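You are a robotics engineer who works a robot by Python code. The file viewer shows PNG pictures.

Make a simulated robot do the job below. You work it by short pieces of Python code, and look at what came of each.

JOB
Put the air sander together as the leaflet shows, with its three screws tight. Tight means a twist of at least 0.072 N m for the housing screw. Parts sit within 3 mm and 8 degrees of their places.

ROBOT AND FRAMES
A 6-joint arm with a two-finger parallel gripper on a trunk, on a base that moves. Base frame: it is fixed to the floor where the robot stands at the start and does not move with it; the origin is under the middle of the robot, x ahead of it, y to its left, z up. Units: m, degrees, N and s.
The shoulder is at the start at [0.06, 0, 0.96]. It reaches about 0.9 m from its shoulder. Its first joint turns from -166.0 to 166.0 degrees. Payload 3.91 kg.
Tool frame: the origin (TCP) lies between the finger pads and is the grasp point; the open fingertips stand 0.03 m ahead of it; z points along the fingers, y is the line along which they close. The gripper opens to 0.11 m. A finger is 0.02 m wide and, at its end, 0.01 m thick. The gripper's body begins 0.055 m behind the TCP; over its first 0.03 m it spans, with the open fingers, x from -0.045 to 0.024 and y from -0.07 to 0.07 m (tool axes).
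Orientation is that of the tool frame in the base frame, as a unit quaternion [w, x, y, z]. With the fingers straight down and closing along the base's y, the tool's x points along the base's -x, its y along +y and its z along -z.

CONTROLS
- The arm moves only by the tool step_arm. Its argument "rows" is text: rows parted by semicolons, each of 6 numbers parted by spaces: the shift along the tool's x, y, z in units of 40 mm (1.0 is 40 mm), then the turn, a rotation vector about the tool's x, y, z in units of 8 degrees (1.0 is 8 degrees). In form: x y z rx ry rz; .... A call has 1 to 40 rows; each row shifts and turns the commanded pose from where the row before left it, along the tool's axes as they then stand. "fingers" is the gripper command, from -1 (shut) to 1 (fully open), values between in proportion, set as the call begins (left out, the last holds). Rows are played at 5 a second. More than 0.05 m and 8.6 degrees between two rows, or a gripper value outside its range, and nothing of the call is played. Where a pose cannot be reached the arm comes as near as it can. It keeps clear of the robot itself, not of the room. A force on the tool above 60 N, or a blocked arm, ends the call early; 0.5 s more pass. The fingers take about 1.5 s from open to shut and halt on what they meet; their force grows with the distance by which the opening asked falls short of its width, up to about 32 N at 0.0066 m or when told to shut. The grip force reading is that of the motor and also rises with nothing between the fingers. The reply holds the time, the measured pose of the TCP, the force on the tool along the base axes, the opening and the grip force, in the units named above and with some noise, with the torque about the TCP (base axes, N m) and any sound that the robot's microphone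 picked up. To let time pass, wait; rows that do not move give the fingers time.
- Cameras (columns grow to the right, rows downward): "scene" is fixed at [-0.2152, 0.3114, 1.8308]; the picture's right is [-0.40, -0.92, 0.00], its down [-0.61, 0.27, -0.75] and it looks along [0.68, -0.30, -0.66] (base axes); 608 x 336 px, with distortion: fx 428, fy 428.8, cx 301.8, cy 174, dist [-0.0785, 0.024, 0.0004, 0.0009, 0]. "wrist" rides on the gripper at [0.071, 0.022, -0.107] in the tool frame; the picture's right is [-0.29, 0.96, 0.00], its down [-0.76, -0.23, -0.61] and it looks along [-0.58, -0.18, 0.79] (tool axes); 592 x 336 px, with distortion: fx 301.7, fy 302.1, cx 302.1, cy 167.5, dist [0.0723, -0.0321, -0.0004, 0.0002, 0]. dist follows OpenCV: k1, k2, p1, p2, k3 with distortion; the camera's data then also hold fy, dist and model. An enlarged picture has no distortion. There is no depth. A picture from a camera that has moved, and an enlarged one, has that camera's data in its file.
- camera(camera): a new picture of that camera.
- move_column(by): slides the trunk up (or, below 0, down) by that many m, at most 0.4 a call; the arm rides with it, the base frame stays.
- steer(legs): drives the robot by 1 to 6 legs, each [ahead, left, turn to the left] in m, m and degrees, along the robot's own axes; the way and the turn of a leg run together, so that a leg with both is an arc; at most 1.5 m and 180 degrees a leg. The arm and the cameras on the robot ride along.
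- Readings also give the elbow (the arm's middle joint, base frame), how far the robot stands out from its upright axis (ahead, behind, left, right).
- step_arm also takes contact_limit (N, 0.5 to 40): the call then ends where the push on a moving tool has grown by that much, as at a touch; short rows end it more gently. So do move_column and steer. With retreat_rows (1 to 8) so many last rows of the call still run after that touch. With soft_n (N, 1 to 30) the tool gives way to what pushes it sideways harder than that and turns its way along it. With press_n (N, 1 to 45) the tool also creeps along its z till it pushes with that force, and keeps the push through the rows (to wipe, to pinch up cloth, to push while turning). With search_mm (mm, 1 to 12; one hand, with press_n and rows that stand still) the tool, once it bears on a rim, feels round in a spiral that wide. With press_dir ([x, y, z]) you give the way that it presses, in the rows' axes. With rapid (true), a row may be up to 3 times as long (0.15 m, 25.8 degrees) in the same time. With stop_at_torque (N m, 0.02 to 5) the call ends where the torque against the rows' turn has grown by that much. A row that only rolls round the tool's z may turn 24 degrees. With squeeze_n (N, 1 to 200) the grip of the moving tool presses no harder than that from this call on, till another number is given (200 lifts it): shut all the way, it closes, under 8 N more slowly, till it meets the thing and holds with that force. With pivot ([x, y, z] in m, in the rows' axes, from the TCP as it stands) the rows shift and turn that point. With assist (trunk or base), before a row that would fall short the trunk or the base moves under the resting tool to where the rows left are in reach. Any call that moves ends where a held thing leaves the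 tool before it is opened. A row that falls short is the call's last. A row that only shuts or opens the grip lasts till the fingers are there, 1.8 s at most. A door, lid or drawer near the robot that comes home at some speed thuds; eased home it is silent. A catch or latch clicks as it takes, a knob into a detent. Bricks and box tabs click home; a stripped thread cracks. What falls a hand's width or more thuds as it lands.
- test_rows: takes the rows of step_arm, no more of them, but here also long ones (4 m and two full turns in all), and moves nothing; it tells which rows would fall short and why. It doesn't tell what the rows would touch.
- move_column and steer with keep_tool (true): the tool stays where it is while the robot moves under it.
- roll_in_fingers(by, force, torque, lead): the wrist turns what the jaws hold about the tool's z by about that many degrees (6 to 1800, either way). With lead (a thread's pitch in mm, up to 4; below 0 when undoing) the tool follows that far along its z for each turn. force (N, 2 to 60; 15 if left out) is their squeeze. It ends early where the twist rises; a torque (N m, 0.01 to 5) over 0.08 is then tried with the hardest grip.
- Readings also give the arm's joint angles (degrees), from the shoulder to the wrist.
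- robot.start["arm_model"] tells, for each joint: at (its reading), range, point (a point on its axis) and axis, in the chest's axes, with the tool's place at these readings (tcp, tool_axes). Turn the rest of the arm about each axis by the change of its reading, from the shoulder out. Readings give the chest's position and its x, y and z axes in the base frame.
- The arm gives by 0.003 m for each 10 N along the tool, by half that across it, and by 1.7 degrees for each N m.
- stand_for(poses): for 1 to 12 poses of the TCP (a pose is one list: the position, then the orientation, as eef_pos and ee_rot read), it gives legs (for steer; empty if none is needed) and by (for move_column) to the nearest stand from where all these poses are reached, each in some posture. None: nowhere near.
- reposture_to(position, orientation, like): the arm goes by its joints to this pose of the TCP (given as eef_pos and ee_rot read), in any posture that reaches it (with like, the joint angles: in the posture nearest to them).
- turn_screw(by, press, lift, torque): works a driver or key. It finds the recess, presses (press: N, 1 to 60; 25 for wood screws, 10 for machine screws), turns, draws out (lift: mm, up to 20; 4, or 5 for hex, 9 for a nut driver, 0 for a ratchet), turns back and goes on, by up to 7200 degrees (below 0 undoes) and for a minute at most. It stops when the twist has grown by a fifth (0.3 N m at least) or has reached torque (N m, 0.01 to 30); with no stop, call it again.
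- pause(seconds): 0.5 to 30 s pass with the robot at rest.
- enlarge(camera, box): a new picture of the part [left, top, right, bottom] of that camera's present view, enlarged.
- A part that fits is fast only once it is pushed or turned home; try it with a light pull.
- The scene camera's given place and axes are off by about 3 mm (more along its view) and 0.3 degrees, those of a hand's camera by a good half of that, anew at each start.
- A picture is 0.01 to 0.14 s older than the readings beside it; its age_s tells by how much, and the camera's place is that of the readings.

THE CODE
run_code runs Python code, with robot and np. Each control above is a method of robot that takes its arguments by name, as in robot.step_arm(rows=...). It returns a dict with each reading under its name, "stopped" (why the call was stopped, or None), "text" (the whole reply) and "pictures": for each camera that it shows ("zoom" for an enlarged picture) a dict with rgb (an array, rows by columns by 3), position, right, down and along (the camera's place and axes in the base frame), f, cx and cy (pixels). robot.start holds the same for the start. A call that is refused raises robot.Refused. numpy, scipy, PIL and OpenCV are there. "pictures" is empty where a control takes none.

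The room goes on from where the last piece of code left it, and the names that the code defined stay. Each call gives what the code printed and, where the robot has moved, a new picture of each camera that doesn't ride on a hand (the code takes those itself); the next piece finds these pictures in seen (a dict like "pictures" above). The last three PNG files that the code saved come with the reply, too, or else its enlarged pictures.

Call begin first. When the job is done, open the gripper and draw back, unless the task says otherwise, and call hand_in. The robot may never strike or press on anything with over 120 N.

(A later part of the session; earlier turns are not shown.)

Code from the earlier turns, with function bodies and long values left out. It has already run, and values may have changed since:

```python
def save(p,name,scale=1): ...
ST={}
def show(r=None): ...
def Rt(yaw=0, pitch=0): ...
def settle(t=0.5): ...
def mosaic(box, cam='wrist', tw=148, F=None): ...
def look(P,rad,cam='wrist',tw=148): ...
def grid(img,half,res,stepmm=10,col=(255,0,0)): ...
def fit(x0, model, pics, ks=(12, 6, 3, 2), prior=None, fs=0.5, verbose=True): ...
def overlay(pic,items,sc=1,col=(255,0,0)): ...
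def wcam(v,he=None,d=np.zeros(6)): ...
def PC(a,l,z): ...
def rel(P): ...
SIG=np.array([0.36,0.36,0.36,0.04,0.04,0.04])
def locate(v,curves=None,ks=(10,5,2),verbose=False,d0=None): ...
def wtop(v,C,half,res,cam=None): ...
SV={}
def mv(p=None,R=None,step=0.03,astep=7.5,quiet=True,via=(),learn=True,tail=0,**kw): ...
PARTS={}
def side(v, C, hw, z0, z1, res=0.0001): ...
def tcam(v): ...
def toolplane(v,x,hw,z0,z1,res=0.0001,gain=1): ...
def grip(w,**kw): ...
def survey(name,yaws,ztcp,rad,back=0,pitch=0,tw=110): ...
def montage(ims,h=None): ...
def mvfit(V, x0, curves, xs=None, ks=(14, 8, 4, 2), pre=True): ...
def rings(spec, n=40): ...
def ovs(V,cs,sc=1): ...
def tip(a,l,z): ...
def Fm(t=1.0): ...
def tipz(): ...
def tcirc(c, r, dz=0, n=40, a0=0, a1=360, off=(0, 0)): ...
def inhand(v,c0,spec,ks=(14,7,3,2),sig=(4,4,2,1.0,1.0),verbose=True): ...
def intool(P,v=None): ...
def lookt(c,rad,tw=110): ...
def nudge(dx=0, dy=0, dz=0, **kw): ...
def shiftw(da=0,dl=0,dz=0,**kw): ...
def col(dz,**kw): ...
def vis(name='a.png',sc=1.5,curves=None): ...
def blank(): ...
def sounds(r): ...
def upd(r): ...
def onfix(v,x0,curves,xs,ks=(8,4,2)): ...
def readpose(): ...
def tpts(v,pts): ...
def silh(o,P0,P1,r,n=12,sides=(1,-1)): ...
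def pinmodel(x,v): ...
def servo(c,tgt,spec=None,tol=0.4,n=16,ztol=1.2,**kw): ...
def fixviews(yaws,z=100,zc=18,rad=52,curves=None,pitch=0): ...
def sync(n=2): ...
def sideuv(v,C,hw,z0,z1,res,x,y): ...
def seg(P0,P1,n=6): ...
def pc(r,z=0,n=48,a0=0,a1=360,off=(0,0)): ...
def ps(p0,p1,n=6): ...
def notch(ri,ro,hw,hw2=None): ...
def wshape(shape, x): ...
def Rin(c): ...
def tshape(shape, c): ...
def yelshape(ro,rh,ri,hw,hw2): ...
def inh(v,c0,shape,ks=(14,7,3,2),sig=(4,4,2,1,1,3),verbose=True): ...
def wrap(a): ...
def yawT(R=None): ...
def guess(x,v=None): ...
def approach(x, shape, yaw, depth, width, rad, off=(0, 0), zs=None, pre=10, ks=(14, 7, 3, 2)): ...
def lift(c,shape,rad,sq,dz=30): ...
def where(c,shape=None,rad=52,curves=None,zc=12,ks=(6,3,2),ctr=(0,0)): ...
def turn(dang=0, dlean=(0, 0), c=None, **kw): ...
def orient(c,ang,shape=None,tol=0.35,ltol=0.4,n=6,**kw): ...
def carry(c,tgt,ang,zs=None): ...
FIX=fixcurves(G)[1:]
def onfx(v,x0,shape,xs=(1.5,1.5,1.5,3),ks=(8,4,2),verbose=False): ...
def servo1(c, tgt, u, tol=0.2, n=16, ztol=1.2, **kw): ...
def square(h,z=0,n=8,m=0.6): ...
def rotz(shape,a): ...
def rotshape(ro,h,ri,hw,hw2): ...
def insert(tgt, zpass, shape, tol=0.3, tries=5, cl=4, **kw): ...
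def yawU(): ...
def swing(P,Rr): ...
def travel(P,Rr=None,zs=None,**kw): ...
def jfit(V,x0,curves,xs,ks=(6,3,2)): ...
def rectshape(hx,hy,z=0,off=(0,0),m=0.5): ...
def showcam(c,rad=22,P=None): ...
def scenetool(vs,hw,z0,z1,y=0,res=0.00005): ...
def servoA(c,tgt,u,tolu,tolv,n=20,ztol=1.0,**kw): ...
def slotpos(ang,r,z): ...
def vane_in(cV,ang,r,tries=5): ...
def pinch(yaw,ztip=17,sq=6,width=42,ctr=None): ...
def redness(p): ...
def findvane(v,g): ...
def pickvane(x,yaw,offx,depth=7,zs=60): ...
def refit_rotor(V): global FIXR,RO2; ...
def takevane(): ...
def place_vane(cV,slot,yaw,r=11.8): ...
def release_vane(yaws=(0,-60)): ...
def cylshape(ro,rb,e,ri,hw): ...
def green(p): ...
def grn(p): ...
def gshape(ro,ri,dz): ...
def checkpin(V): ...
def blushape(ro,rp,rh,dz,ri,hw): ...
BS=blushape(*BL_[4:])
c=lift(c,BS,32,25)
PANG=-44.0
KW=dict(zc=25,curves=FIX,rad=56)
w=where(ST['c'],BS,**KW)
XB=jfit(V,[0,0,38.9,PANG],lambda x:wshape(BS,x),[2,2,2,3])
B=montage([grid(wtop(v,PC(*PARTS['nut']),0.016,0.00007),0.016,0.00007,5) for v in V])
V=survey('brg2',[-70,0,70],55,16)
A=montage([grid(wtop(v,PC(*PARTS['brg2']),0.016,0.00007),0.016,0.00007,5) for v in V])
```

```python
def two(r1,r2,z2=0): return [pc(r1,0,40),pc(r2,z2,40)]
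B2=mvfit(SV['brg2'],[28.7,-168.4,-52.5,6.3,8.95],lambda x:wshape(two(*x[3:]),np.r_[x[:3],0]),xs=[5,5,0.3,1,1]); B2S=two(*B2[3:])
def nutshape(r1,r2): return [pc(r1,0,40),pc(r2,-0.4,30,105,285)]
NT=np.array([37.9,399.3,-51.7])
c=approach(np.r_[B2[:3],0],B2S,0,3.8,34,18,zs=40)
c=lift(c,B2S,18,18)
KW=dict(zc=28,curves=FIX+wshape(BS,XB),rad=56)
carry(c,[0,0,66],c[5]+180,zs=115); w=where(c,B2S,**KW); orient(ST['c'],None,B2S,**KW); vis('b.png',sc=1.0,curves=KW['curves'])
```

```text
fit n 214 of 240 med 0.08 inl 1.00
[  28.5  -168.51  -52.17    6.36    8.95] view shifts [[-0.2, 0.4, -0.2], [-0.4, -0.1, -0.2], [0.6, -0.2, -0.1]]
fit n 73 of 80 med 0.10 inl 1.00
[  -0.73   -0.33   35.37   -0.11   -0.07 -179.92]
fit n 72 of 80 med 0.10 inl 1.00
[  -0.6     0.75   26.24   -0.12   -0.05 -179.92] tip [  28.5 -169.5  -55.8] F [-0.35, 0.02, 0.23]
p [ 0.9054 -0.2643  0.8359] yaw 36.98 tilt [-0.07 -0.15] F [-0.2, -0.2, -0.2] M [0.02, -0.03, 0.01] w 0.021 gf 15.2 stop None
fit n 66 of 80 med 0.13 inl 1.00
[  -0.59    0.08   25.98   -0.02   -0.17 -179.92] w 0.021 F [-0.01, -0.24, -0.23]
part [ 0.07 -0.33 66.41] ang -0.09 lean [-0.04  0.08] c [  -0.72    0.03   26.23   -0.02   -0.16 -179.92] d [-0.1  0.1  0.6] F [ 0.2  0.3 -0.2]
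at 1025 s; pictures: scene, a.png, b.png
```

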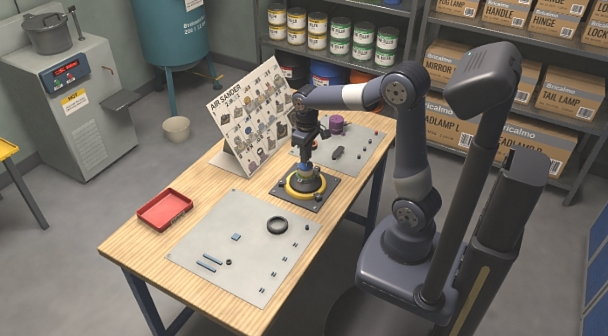

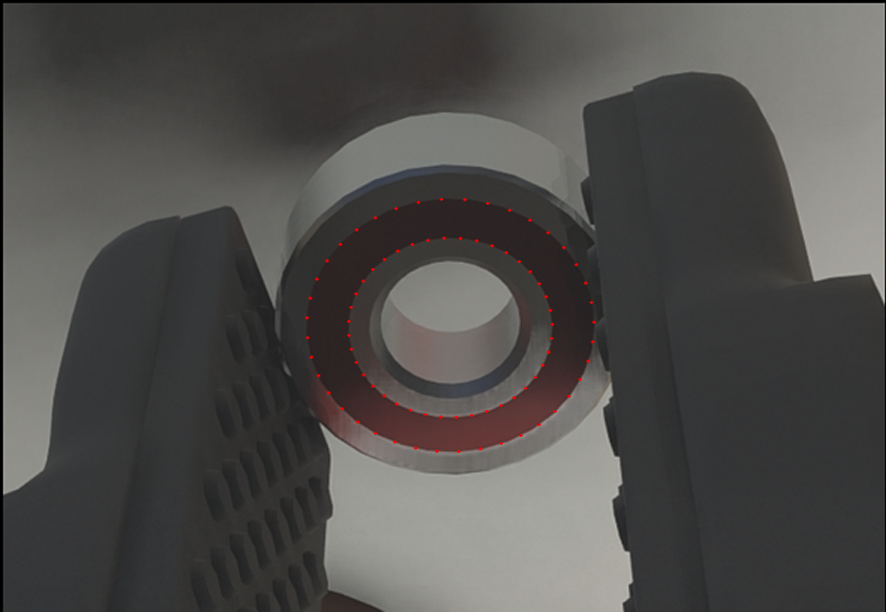

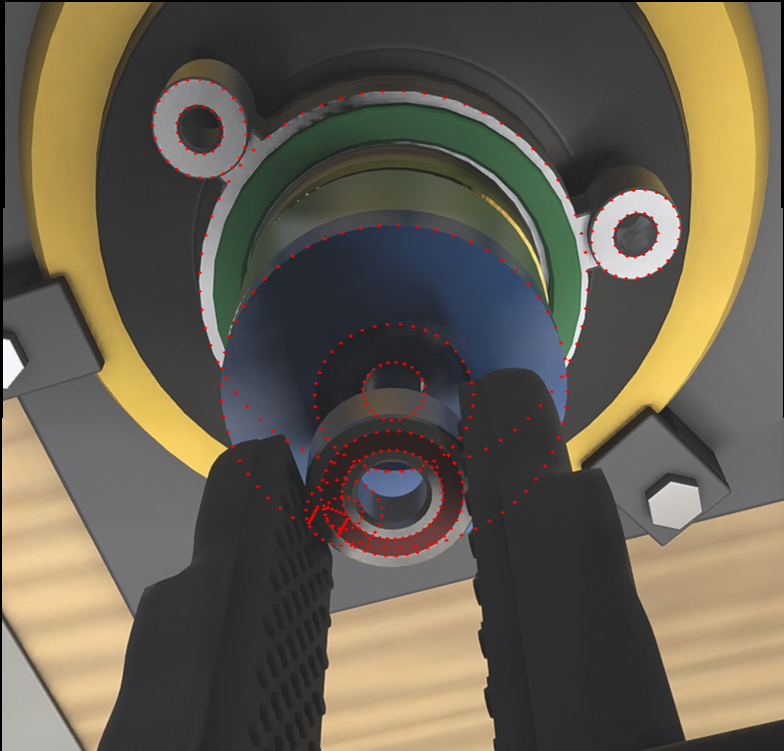

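```python
w=insert(np.array([0,0,60]),40,B2S,tol=0.35,cl=5,**KW); vis('b.png',sc=1.0,curves=KW['curves'])
```

```text
part [ 1.06  0.35 60.  ] ang -0.11 lean [0.19 0.05] c [  -0.63    0.05   26.04   -0.12   -0.   -179.92] d [-1.2  0.2  0.5] F [ 0.3  0.2 -0.1]
part [ 0.08 -0.03 60.1 ] ang -0.05 lean [0.04 0.04] c [  -0.62    0.05   26.04   -0.11   -0.02 -179.92] d [-0.3 -0.3  0.3] F [ 0.4 -0.2  0. ]
>> ['stopped: the force on the tool changed by as much as was asked; the commanded pose is now the measured one']
STOP the force on the tool changed by as much as was asked; the commanded pose is now the measured one
part [-0.06 -0.33 43.97] ang 0.00 lean [-0.3  -0.05] c [  -0.56    0.07   25.95   -0.07   -0.31 -179.92] d [ 0.6 -0.2 -0.1] F [1.6 0.6 1. ]
at 1030 s; pictures: scene, b.png
```

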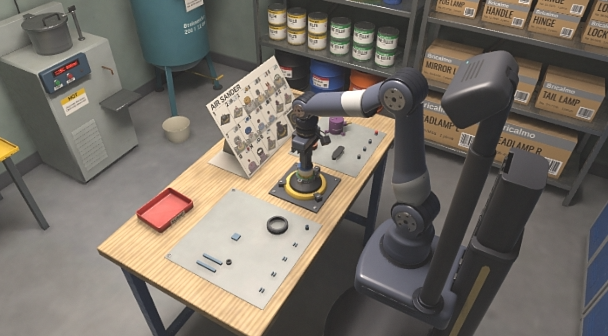

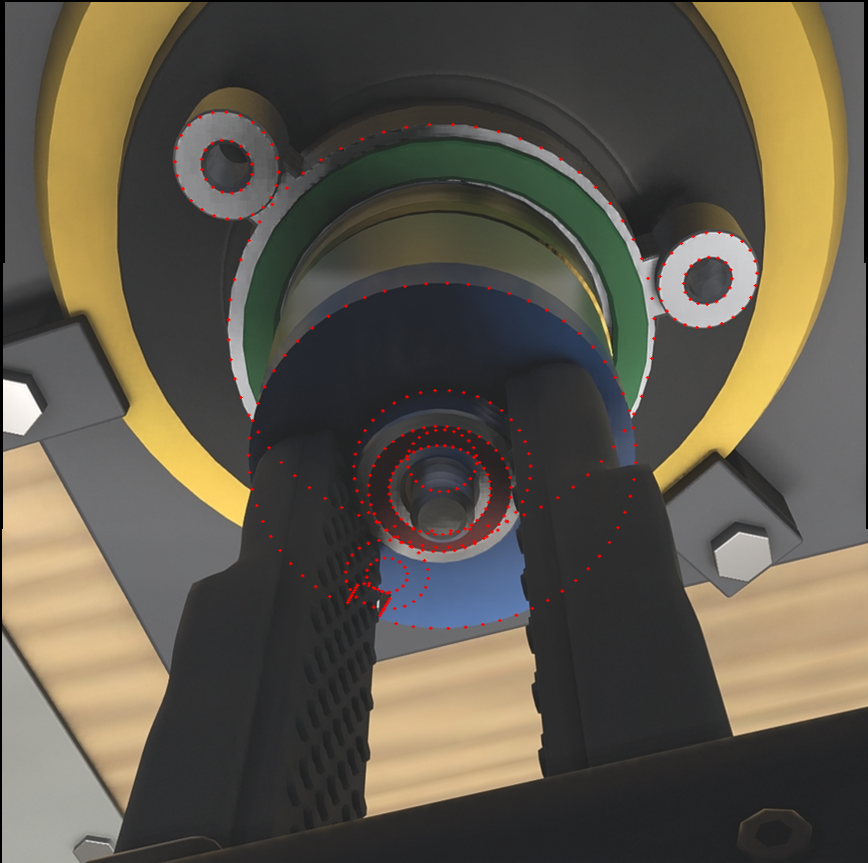

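```python
grip(30); shiftw(0,0,9,step=0.003); grip(12.5); ce=[0,0.2,30.7]; w=where(ce,**KW)
w=servo(ce,[0,0,47],tol=0.7,**KW)
r=col(-7,contact_limit=4); r=mv(tail=4,press_n=10); w=where(ce,**KW)
shiftw(0,0,20,step=0.004); sync(); grip(70)
V=fixviews([0,90],z=100,zc=26,curves=KW['curves'])
print(jfit(V,[0,0,43,0,0,0],lambda x:wshape(B2S,x),[2,2,2,.01,2,2]))
save(montage(V),'a.png')
```

```text
part [-0.35 -0.76 47.89] ang 179.84 lean [0.24 0.16] c [ 0.   0.2 30.7  0.   0.   0. ] d [-0.3  0.  -0.5] F [-0.2 -0.3 -0.3]
part [-0.89  0.35 47.14] ang 179.89 lean [0.12 0.21] c [ 0.   0.2 30.7  0.   0.   0. ] d [-0.1  0.4  0.3] F [-0.3  0.2 -0.2]
part [ 0.01  0.93 46.94] ang 179.90 lean [0.15 0.16] c [ 0.   0.2 30.7  0.   0.   0. ] d [ 0.4 -0.2  0.5] F [-0.  -0.   0.2]
part [ 0.53  0.06 46.77] ang 179.84 lean [0.2  0.16] c [ 0.   0.2 30.7  0.   0.   0. ] d [-0.3 -0.6  0.7] F [-0.3  0.  -0.5]
>> ['stopped: the force on the tool changed by as much as was asked; the commanded pose is now the measured one']
STOP the force on the tool changed by as much as was asked; the commanded pose is now the measured one
part [ 0.14 -0.14 43.99] ang 179.88 lean [-0.05  0.01] c [ 0.   0.2 30.7  0.   0.   0. ] d [-0.4  0.6  0.1] F [0.3 0.  8.5]
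fit n 129 of 160 med 0.25 inl 0.97
[-0.014   0.2361 43.9869  0.      1.1329  0.5356]
at 1048 s; pictures: scene, a.png
```

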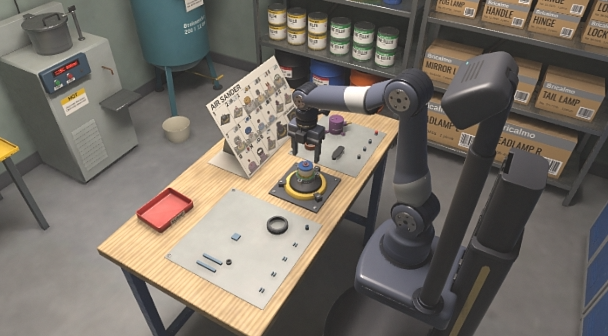

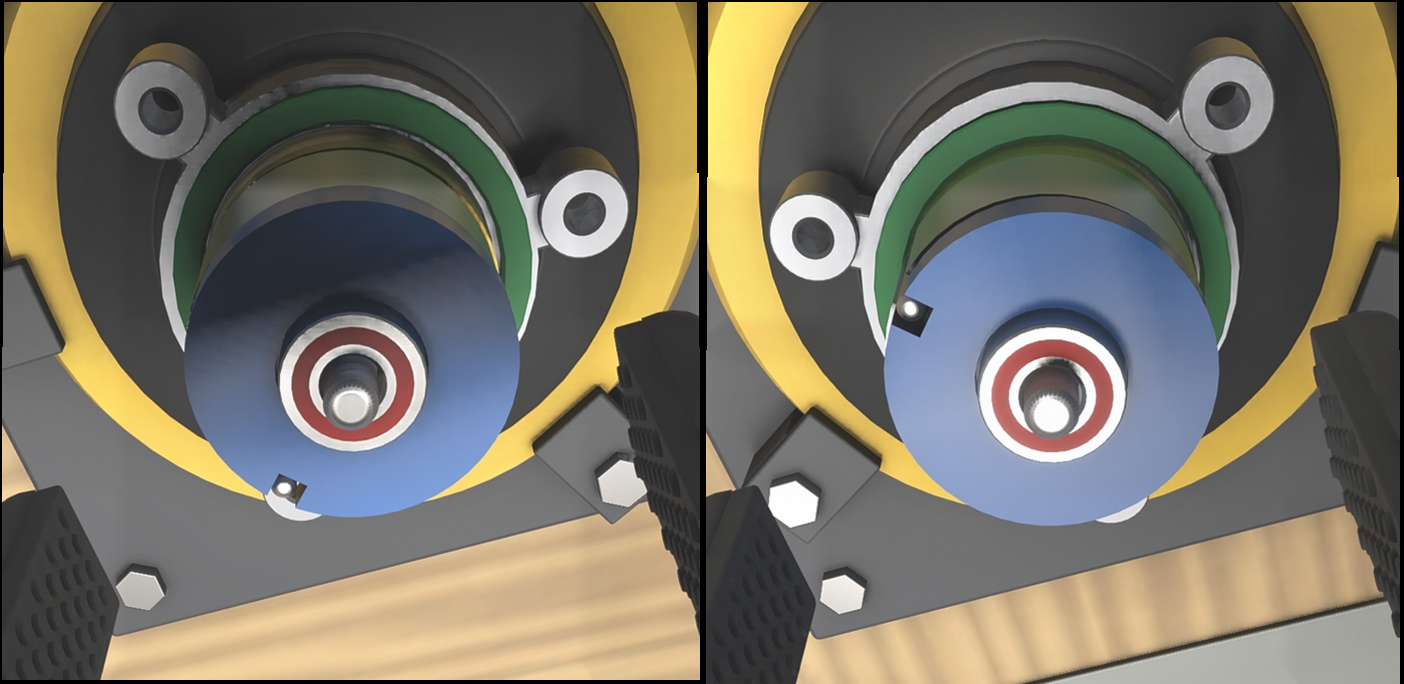

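```python
def lum(p): return np.log(p.mean(-1)+5)*60
def nutshape(r1,r2): return [(*pc(r1,0,40)[:2],lum),(*pc(r2,-0.3,48)[:2],lum)]
NT=mvfit(SV['nut'],[37.9,399.3,-51.6,4.95,8.35],lambda x:wshape(nutshape(*x[3:]),np.r_[x[:3],0]),xs=[5,5,0.3,1,1],ks=(10,6,3,2)); NS=nutshape(*NT[3:])
save(ovs(SV['nut'],wshape(NS,np.r_[NT[:3],0])),'b.png')
c=approach(np.r_[NT[:3],0],NS,60,5.8,28,15,zs=100,ks=(14,8,4,2))
save(overlay(ST['v'],ST['v']['items'],2),'a.png')
```

```text
fit n 171 of 264 med 0.33 inl 0.87
[ 38.12 399.07 -51.56   4.82   8.21] view shifts [[0.5, -0.0, 0.3], [-0.1, 0.4, -0.1], [-0.4, -0.4, -0.3]]
fit n 23 of 88 med 0.24 inl 0.91
[ -0.79   1.95  33.72  -0.45  -0.02 120.04]
fit n 20 of 88 med 0.48 inl 0.85
[  0.56   0.12  22.62  -0.04   0.09 120.08] tip [ 37.6 400.  -58.6] F [-0.01, -0.3, 0.21]
at 1058 s; pictures: scene, b.png, a.png
```

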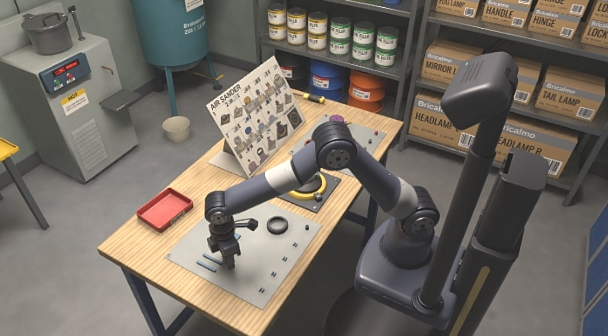

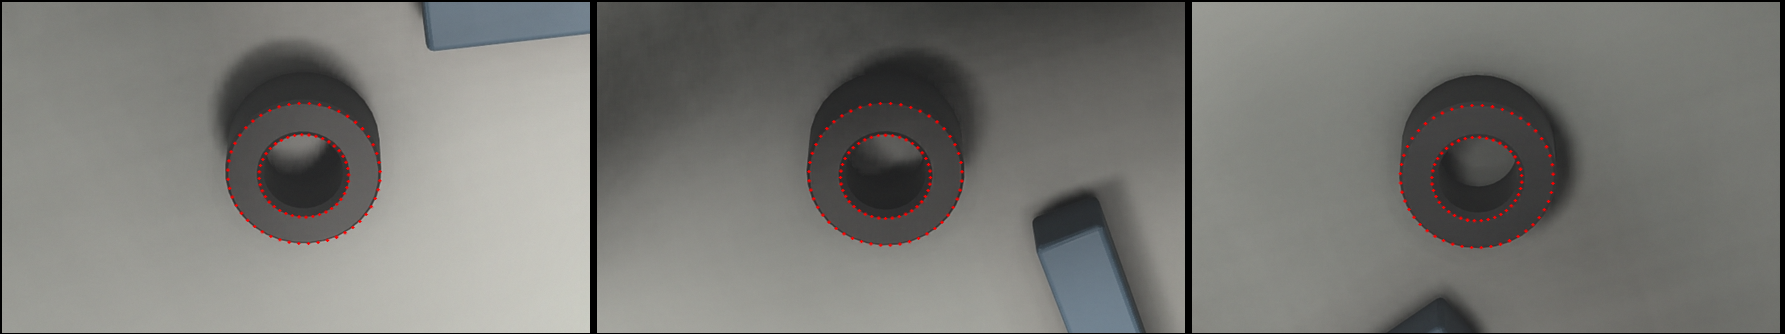

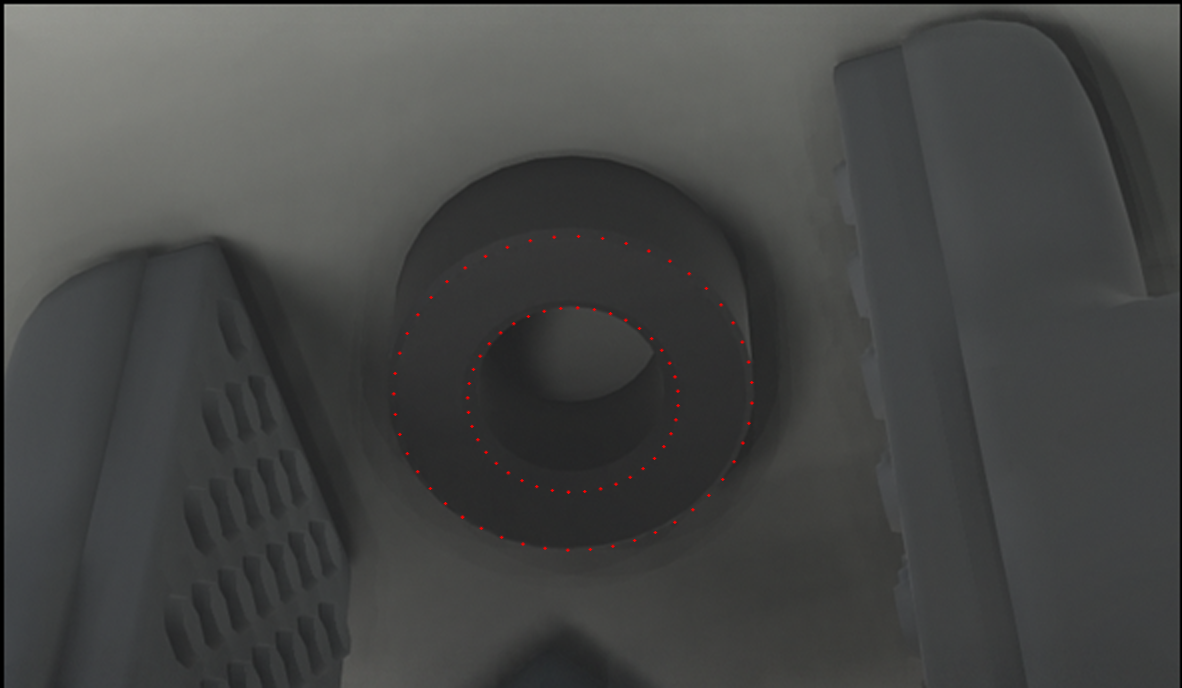

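```python
shiftw(0,0,1.6); grip(0,squeeze_n=18); settle(); show(); shiftw(0,0,40,step=0.005); shiftw(-30,-70,0); settle()
v=lookt([0,0,27],14)
def nsil(ro,rb,h): return [pc(ro,-h+0.35,20,-17-60,-17+60),pc(ro,-0.35,20,163-55,163+55),pc(rb,-0.7,12,-17-50,-17+50),pc(rb,-h+0.7,12,163-45,163+45)]
x0=np.array([0.4,0.15,24.2,8.45,4.3,8.2])
f=lambda x:[(0,tcam(v),*s) for s in tshape(nsil(*x[3:]),np.r_[x[:3],0,0,0])]
x=fit(x0,f,[v],ks=(16,8,4,2),prior=lambda x:(x-x0)/[2,0.05,0.5,0.3,0.3,0.5]); print(x); save(overlay(v,f(x),2),'a.png')
```

```text
p [0.5688 0.1949 0.8361] yaw 96.97 tilt [ 0.33 -0.14] F [0.2, 0.2, 0.1] M [0.0, 0.03, -0.02] w 0.0159 gf 18.9 stop None
fit n 57 of 64 med 0.09 inl 1.00
[-0.0557  0.1923 24.8758  8.384   4.3862  8.1155]
at 1065 s; pictures: scene, a.png
```

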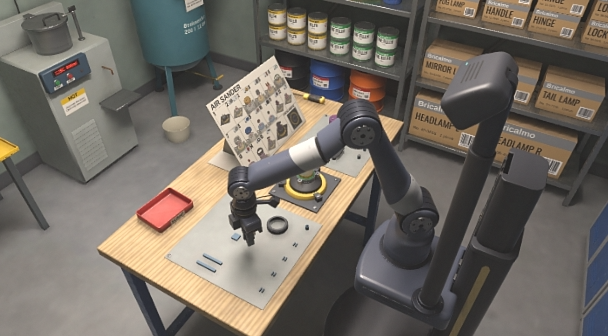

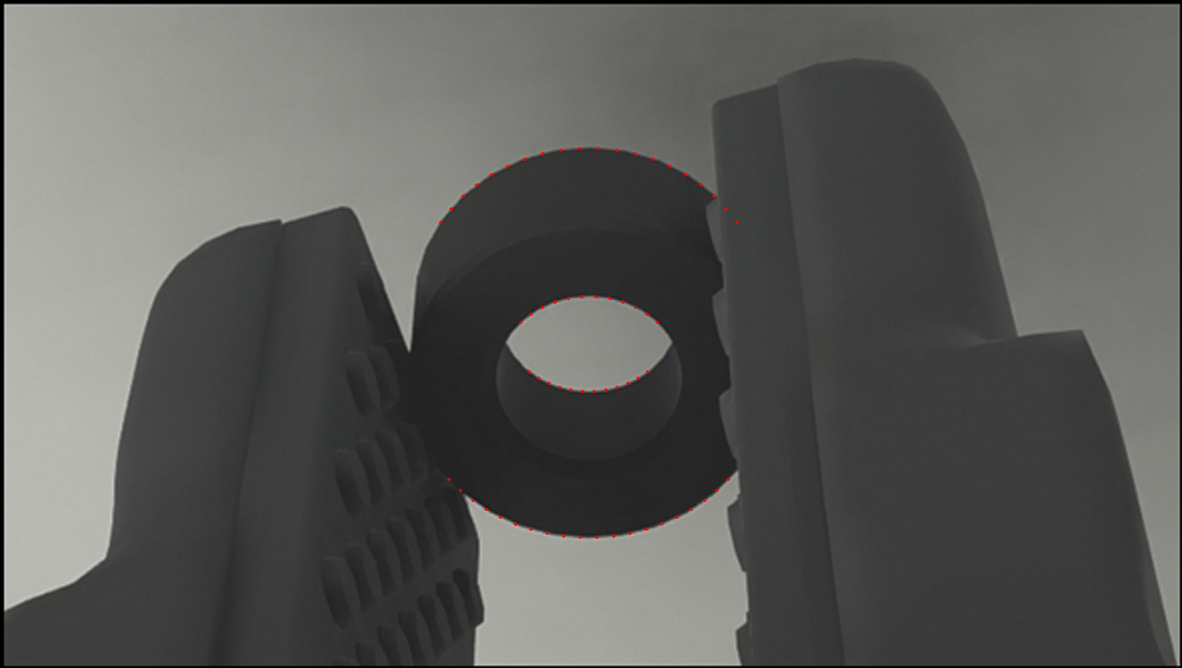

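```python
c=np.r_[x[:3],0,0,0]
KW=dict(zc=28,curves=FIX+wshape(BS[:1],XB),rad=56)
carry(c,[0,0,67],180,zs=115); w=where(c,**KW); orient(c,None,None,**KW)
w=insert(np.array([0,0,61]),49,None,tol=0.35,cl=5,**KW); vis('b.png',sc=1.0,curves=KW['curves'])
```

```text
part [ 0.1  -0.09 67.08] ang -179.78 lean [-0.16 -0.14] c [-0.06  0.19 24.88  0.    0.    0.  ] d [-0.1  0.3 -0. ] F [-0.5 -0.1 -0.2]
part [ 0.31  0.01 61.07] ang -179.78 lean [-0.11 -0.13] c [-0.06  0.19 24.88  0.    0.    0.  ] d [ 0.7  0.6 -0.1] F [ 0.1  0.5 -0. ]
>> ['heard: snap', 'stopped: the force on the tool changed by as much as was asked; the commanded pose is now the measured one']
STOP the force on the tool changed by as much as was asked; the commanded pose is now the measured one
part [ 0.12  0.14 52.31] ang -179.81 lean [-0.05  0.04] c [-0.06  0.19 24.88  0.    0.    0.  ] d [0.5 0.6 0.8] F [-1.3 -1.   1.5]
at 1074 s; pictures: scene, b.png
```

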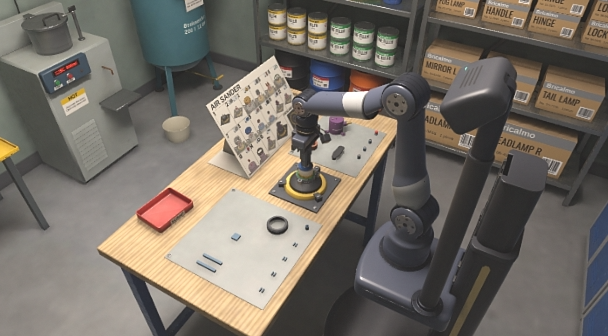

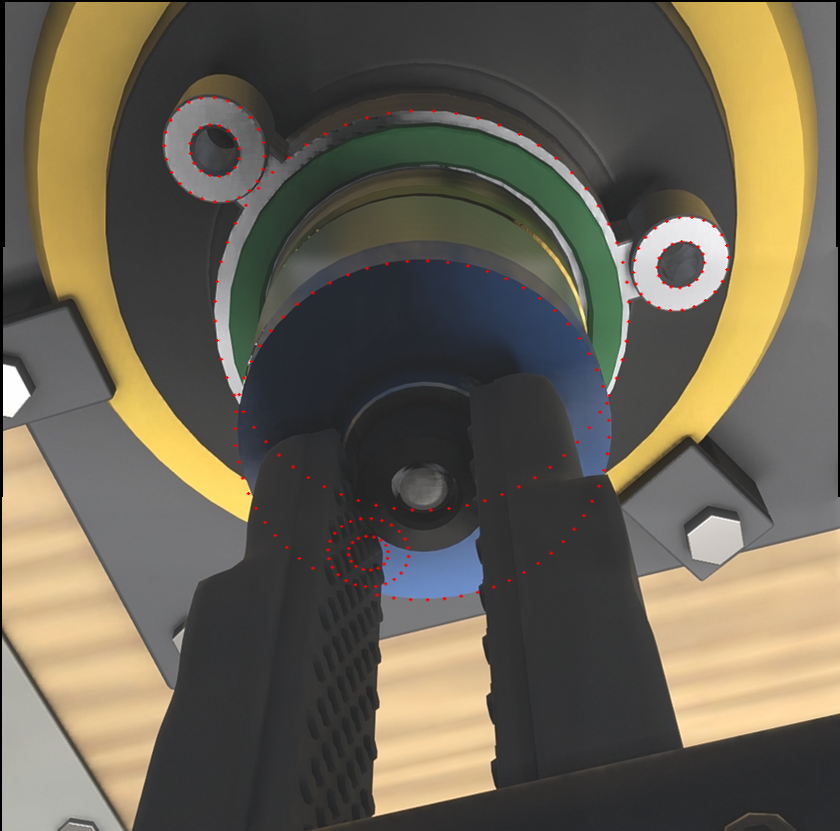

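```python
r=mv(tail=4,press_n=8); w=where(c,**KW)
shiftw(0,0,2.6); shiftw(0,0,1.2); w=where(c,**KW)
grip(30); sync(); shiftw(0,0,40); grip(110)
upd(robot.move_column(by=-0.0,keep_tool=True)) if False else None
PARTS['hous']=np.array([51.6,-345,0.]); 
V=[]
for y in [-70,0,70]:
    Rr=Rt(y,0); travel(PC(51.6,-345,75),Rr,zs=110); settle(); V.append(look(PC(51.6,-345,-30),0.075))
SV['hous']=V
save(montage([grid(wtop(v,PC(51.6,-345,0),0.075,0.0003),0.075,0.0003,10) for v in V]),'a.png')
save(montage([grid(wtop(v,PC(51.6,-345,-54),0.075,0.0003),0.075,0.0003,10) for v in V]),'b.png')
```

```text
part [ 0.11  0.14 52.29] ang -179.83 lean [-0.15  0.05] c [-0.06  0.19 24.88  0.    0.    0.  ] d [0.5 0.5 0.7] F [-2.3 -1.3  8.6]
part [ 0.13  0.14 52.34] ang -179.82 lean [-0.03  0.03] c [-0.06  0.19 24.88  0.    0.    0.  ] d [0.5 0.6 0.8] F [-1.5 -0.9 -1.8]
at 1096 s; pictures: scene, a.png, b.png
```

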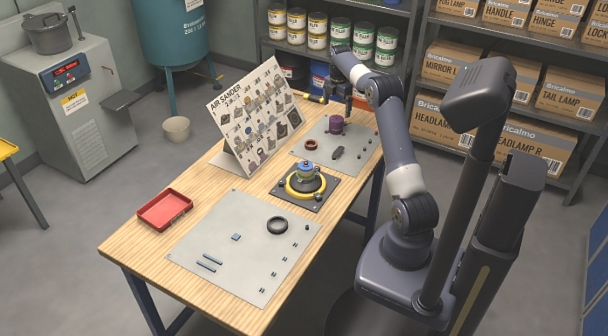

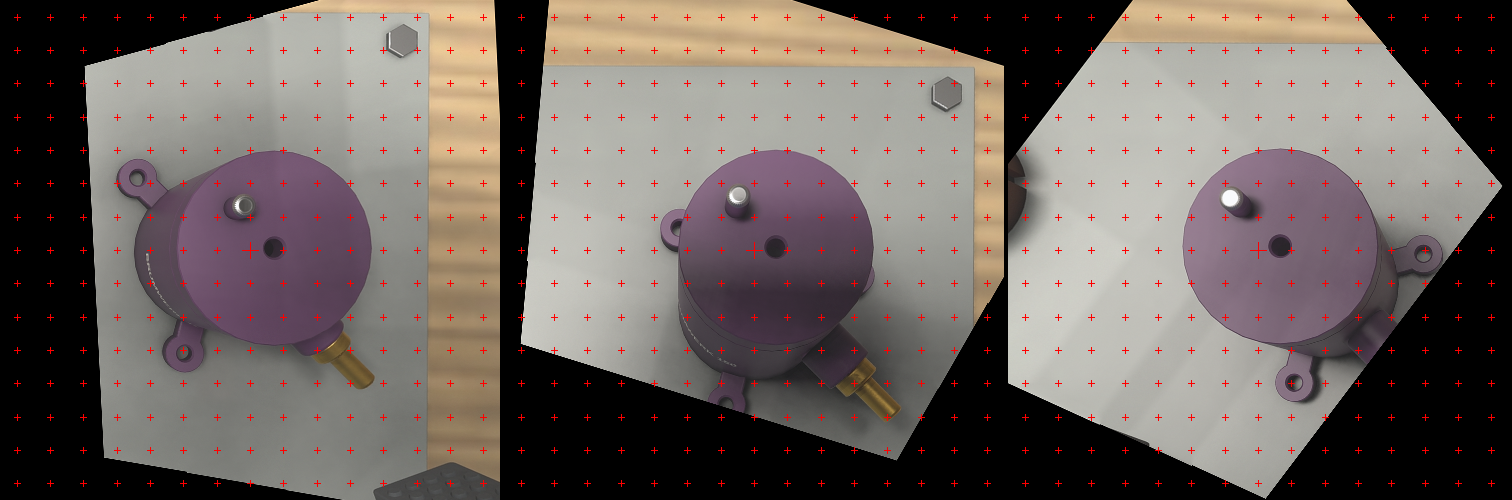

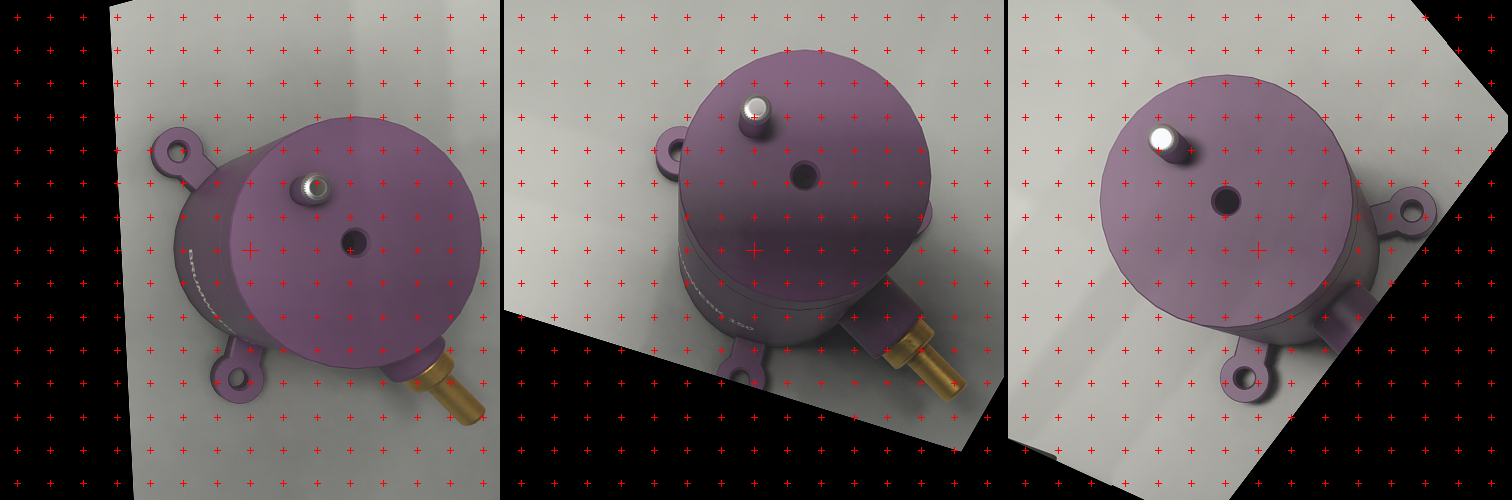

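```python
def houshape(ro,rh,R,dz,lo,li,pr=None):
    s=[pc(ro,0,64),pc(rh,0,20)]
    for k in range(3):
        t=np.radians(120*k); o=(R*np.cos(t),R*np.sin(t)); s+=[pc(lo,dz,20,120*k-125,120*k+125,off=o),pc(li,dz,14,off=o)]
    return s
HO=mvfit(SV['hous'],[52.6,-351.8,0,45,29.1,3.4,40.75,-54.5,7.3,3.2],lambda x:wshape(houshape(*x[4:]),x[:4]),xs=[5,5,5,5,1,1,0.02,3,1,1],ks=(12,8,4,2)); HS=houshape(*HO[4:])
save(ovs(SV['hous'],wshape(HS,HO[:4])),'a.png')
KW=dict(zc=20,curves=FIX,rad=56)
def pinch(yaw,ztip=17,sq=6,width=42,ctr=(0,0),tol=0.25):
    grip(width); ce=[0,0.2,30]
    carry(np.r_[ce,0,0,0],[*ctr,62],yaw+180,zs=110); w=where(ce,**KW)
    shiftw(ctr[0]-w[0],ctr[1]-w[1],ztip-w[2],contact_limit=4,step=0.005); where(ce,**KW)
    servoA(ce,[*ctr,ztip],yaw+90,tol,1.2,**KW)
    grip(0,squeeze_n=sq); where(ce,**KW); show(); grip(width); shiftw(0,0,60,step=0.01)
pinch(46,ztip=7,sq=10,width=64,ctr=(-0.05,0.05))
grip(110)
V=fixviews([135,45,-45],z=100,zc=20,rad=60)
XB=jfit(V,XB,lambda x:wshape(BS[:1]+BS[3:],x),[2,2,2,3]); print(XB)
save(montage([grid(wtop(v,PC(0,0,37.3),0.03,0.00012),0.03,0.00012,5) for v in V]),'b.png')
```

```text
fit n 321 of 558 med 0.31 inl 0.92
[  52.43 -351.58    0.74   44.9    29.09    3.52   40.75  -53.36    7.28    3.43] view shifts [[-0.1, 0.3, 0.1], [0.4, -0.1, -0.2], [-0.3, -0.2, 0.1]]
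part [-0.81  0.9  61.65] ang -133.99 lean [-0.26 -0.22] c [ 0.   0.2 30.   0.   0.   0. ] d [0.1 0.2 0.5] F [ 0.1 -0.4  0.3]
part [ 0.82 -0.31  7.31] ang -134.01 lean [-0.24 -0.22] c [ 0.   0.2 30.   0.   0.   0. ] d [-0.1 -0.2  0.4] F [ 0.1  0.2 -0.2]
part [0.19 0.65 5.95] ang -133.94 lean [-0.28 -0.21] c [ 0.   0.2 30.   0.   0.   0. ] d [0.1 0.  0.8] F [ 0.4  0.1 -0.1]
part [ 0.25 -0.26  7.63] ang -134.02 lean [-0.26 -0.13] c [ 0.   0.2 30.   0.   0.   0. ] d [ 0.3 -0.2  0.5] F [ 0.  -0.  -0.5]
part [ 0.7  -0.04  6.82] ang -134.02 lean [-0.21 -0.26] c [ 0.   0.2 30.   0.   0.   0. ] d [ 0.2 -0.1  0.6] F [-0.1 -0.4  0.2]
part [-0.2  -0.47  6.82] ang -133.97 lean [-0.21 -0.26] c [ 0.   0.2 30.   0.   0.   0. ] d [0.2 0.3 0.8] F [ 0.1  0.  -0.1]
part [ 0.13 -0.23  6.51] ang -133.97 lean [-0.21 -0.25] c [ 0.   0.2 30.   0.   0.   0. ] d [0.3 0.3 0.8] F [-0.3 -0.1  0.3]
part [ 0.1  -0.18  7.43] ang -133.99 lean [-0.22 -0.3 ] c [ 0.   0.2 30.   0.   0.   0. ] d [0.8 0.6 1.2] F [ 0.  -0.3 -0. ]
part [ 0.07 -0.07  7.22] ang -133.98 lean [-0.22 -0.29] c [ 0.   0.2 30.   0.   0.   0. ] d [0.8 0.6 1.2] F [-0.1 -0.1 -0.2]
part [ 0.03 -0.03  6.96] ang -134.01 lean [0.13 0.07] c [ 0.   0.2 30.   0.   0.   0. ] d [0.7 0.8 0.6] F [0.7 0.1 1.5]
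p [ 0.7791 -0.1471  0.8972] yaw 83.19 tilt [-0.1  -0.24] F [1.2, 1.4, 1.3] M [0.03, -0.04, 0.0] w 0.0499 gf 9.0 stop None
fit n 220 of 246 med 0.13 inl 0.99
[  0.0231  -0.1127  38.8209 -44.075 ]
at 1135 s; pictures: scene, b.png
```

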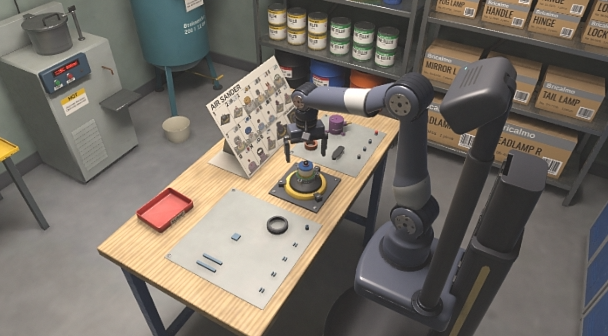

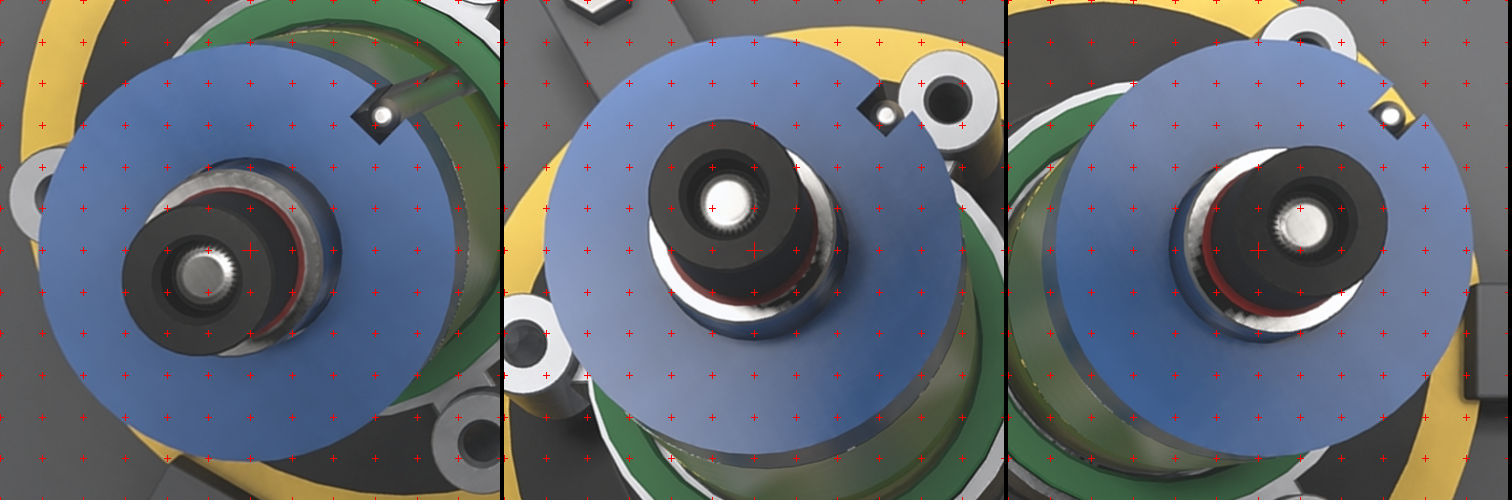

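```python
VW=[]
for y,z in [(-45,135),(-120,120),(30,125),(90,130),(150,120)]:
    Rr=Rt(y,0); travel(PC(0,0,z)+Rr[:,0]*0.012,Rr,zs=z); settle(); v=mosaic([150,0,455,185]); locate(v,FIX+wshape(BS[:1],XB)); VW.append(v)
save(montage([grid(wtop(v,PC(0,0,-32),0.11,0.0003),0.11,0.0003,10) for v in (VW[0],VW[3])]),'a.png')
save(VW[3],'b.png')
```

```text
at 1154 s; pictures: scene, a.png, b.png
```

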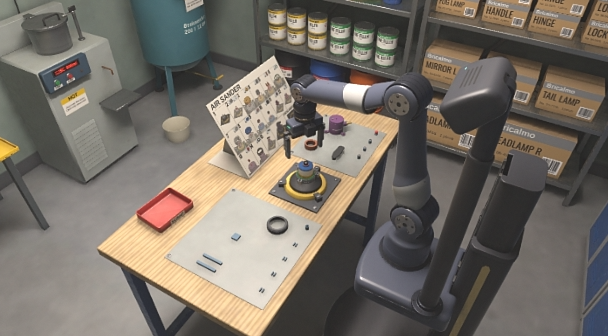

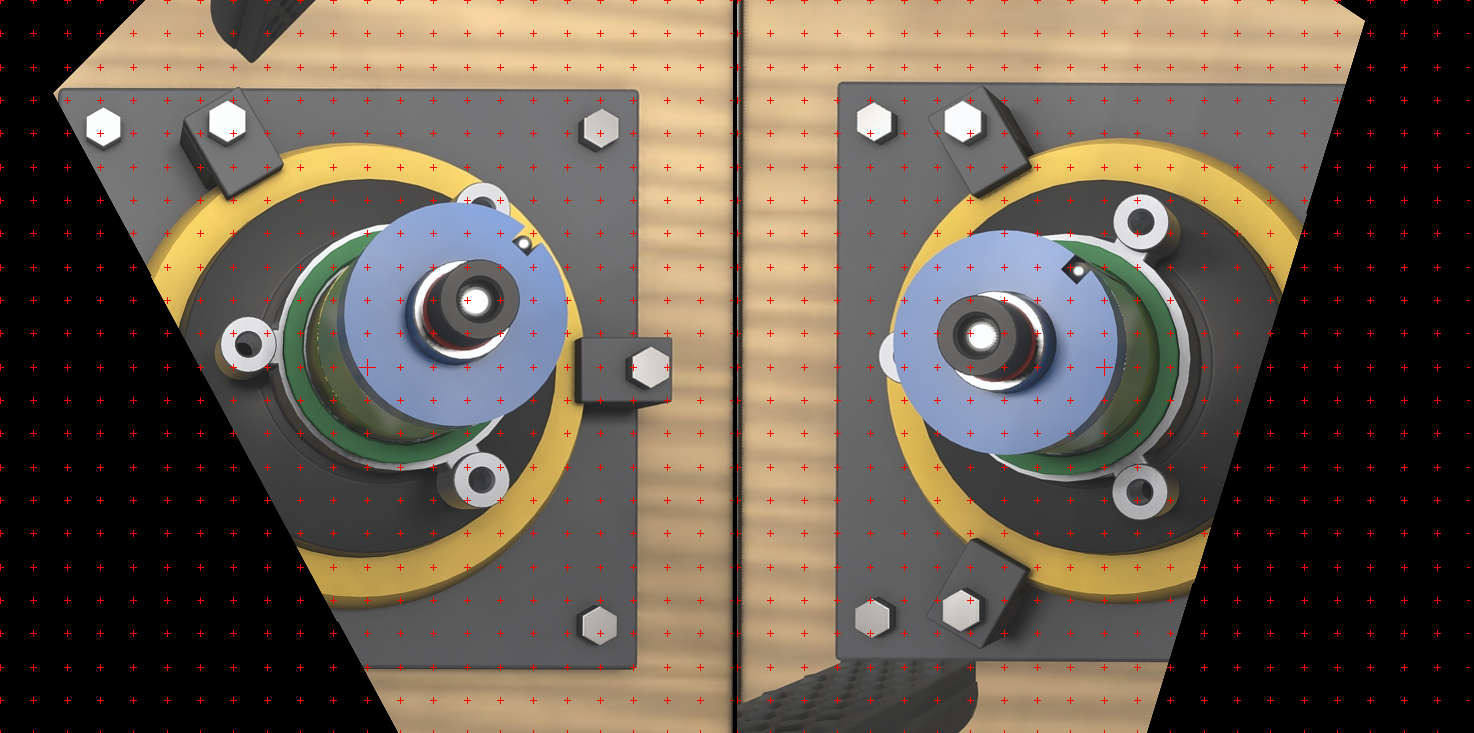

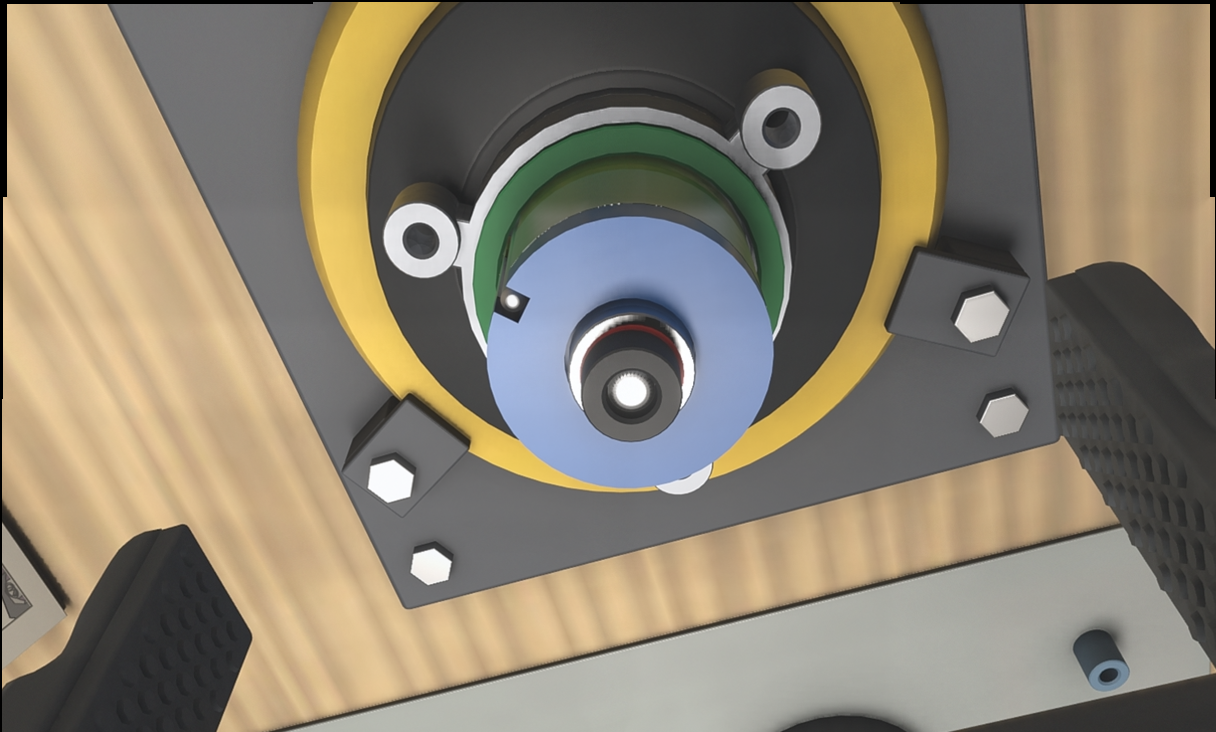

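```python
def hexa(a,l,z,R):
    pts=[np.array([a+R*np.cos(np.radians(60*k)),l+R*np.sin(np.radians(60*k)),z]) for k in range(7)]
    return [ps(pts[k]*0.85+pts[k+1]*0.15,pts[k]*0.15+pts[k+1]*0.85,3) for k in range(6)]
def band(o,r,zlo,zhi,n=90):
    # outline of an upright band seen from o (mm, bench frame): lower edge where its wall is seen, else upper edge
    P,T,m=pc(r,zhi,n); seen_=((o[:2]-P[:,:2])*P[:,:2]).sum(1)>0; P[seen_,2]=zlo; return (P,T,m)
def extra(x,o):
    s=[band(o,x[0],x[1],x[2]),band(o,x[3],x[4],x[5])]
    for k in range(3):
        t=np.radians(-90+120*k); s+=hexa(x[6]*np.cos(t),x[6]*np.sin(t),x[7],x[8])
    for sa in (1,-1):
        for sl in (1,-1): s+=hexa(sa*x[9],sl*x[9],x[10],x[11])
    return wshape(s,[0,0,0,-0.2])
EX=np.array([56,-38,-30,75,-52,-46,85,-31,6,80,-48,6.])
f=lambda x:[(i,v['C'],*s) for i,v in enumerate(VW) for s in extra(x,rel(v['position']))]
x0=EX.copy(); EX=fit(x0,f,VW,ks=(14,10,6,3,2),prior=lambda x:(x-x0)/5); print(EX)
save(overlay(VW[3],[m for m in f(EX) if m[0]==3],1.2),'a.png')
```

```text
fit n 651 of 1530 med 0.30 inl 0.90
[ 57.2447 -42.8193 -34.5065  74.4265 -52.     -49.3083  84.51   -31.1572   6.2431  79.5138 -49.9993   6.249 ]
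at 1154 s; pictures: a.png
```

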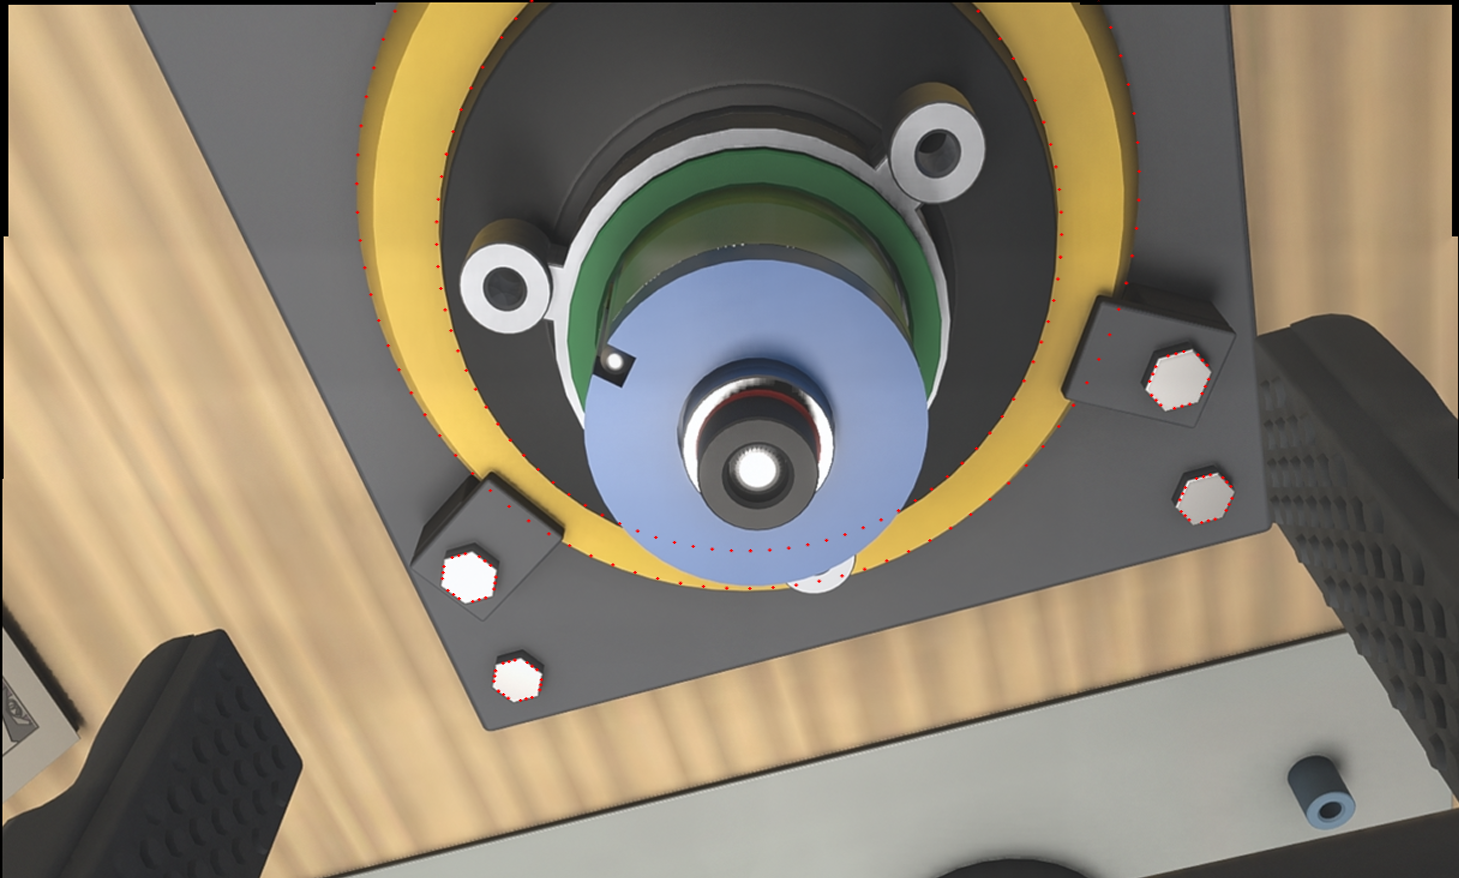

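```python
BASE=FIX+wshape(BS[:1],XB)
def f(x): return [(i,wcam(v,d=x[12+6*i:18+6*i]),*s) for i,v in enumerate(VW) for s in extra(x[:12],rel(v['position']))+BASE]
x0=np.r_[EX,np.concatenate([v['d'] for v in VW])]
X=fit(x0,f,VW,ks=(3,2),prior=lambda x:np.r_[(x[:12]-EX)/2,x[12:]/np.tile(SIG,len(VW))]); EX=X[:12]; print(EX)
for v in VW:
    P1,R1=locate(v,BASE); P2,R2=locate(v,extra(EX,rel(v['position']))); q=R1.T@(PC(0,0,20)-P1); print(rel(P2+R2@q).round(2))
c=approach(HO[:4],HS,HO[3],22,76,52,zs=110)
c=lift(c,HS,52,30,dz=40)
```

```text
fit n 1578 of 2750 med 0.12 inl 0.95
[ 57.3543 -43.7498 -34.7375  74.4498 -52.     -49.4466  84.4769 -31.0913   6.2407  79.5046 -49.9797   6.2497]
[-0.07 -0.01 19.92]
[ 0.01 -0.07 20.07]
[ 0.08  0.03 19.99]
[-0.07 -0.   20.02]
[ 0.01 -0.04 19.98]
fit n 100 of 186 med 0.11 inl 0.92
[  -0.21   -0.51   19.26   -0.05    0.15 -179.8 ]
fit n 94 of 186 med 0.11 inl 0.95
[  -0.09    0.25    7.38   -0.06    0.18 -179.78] tip [  51.7 -352.4  -22.5] F [0.11, 0.16, -0.04]
p [ 1.0323 -0.3957  0.8685] yaw 81.81 tilt [-0.06  0.25] F [-0.2, 0.0, 0.7] M [0.0, -0.07, -0.03] w 0.0586 gf 32.2 stop None
fit n 86 of 186 med 0.23 inl 0.86
[   0.21    0.3     6.65    0.11    0.09 -180.03] w 0.0586 F [0.06, -0.19, -1.87]
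at 1168 s; pictures: scene, a.png
```

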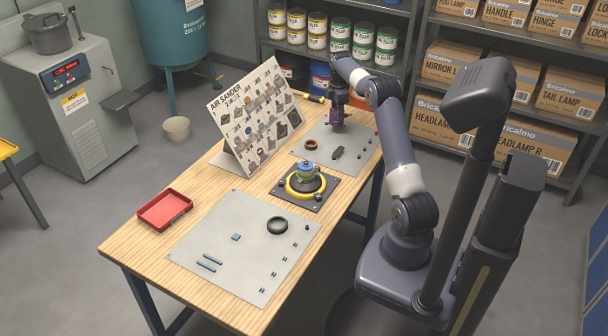

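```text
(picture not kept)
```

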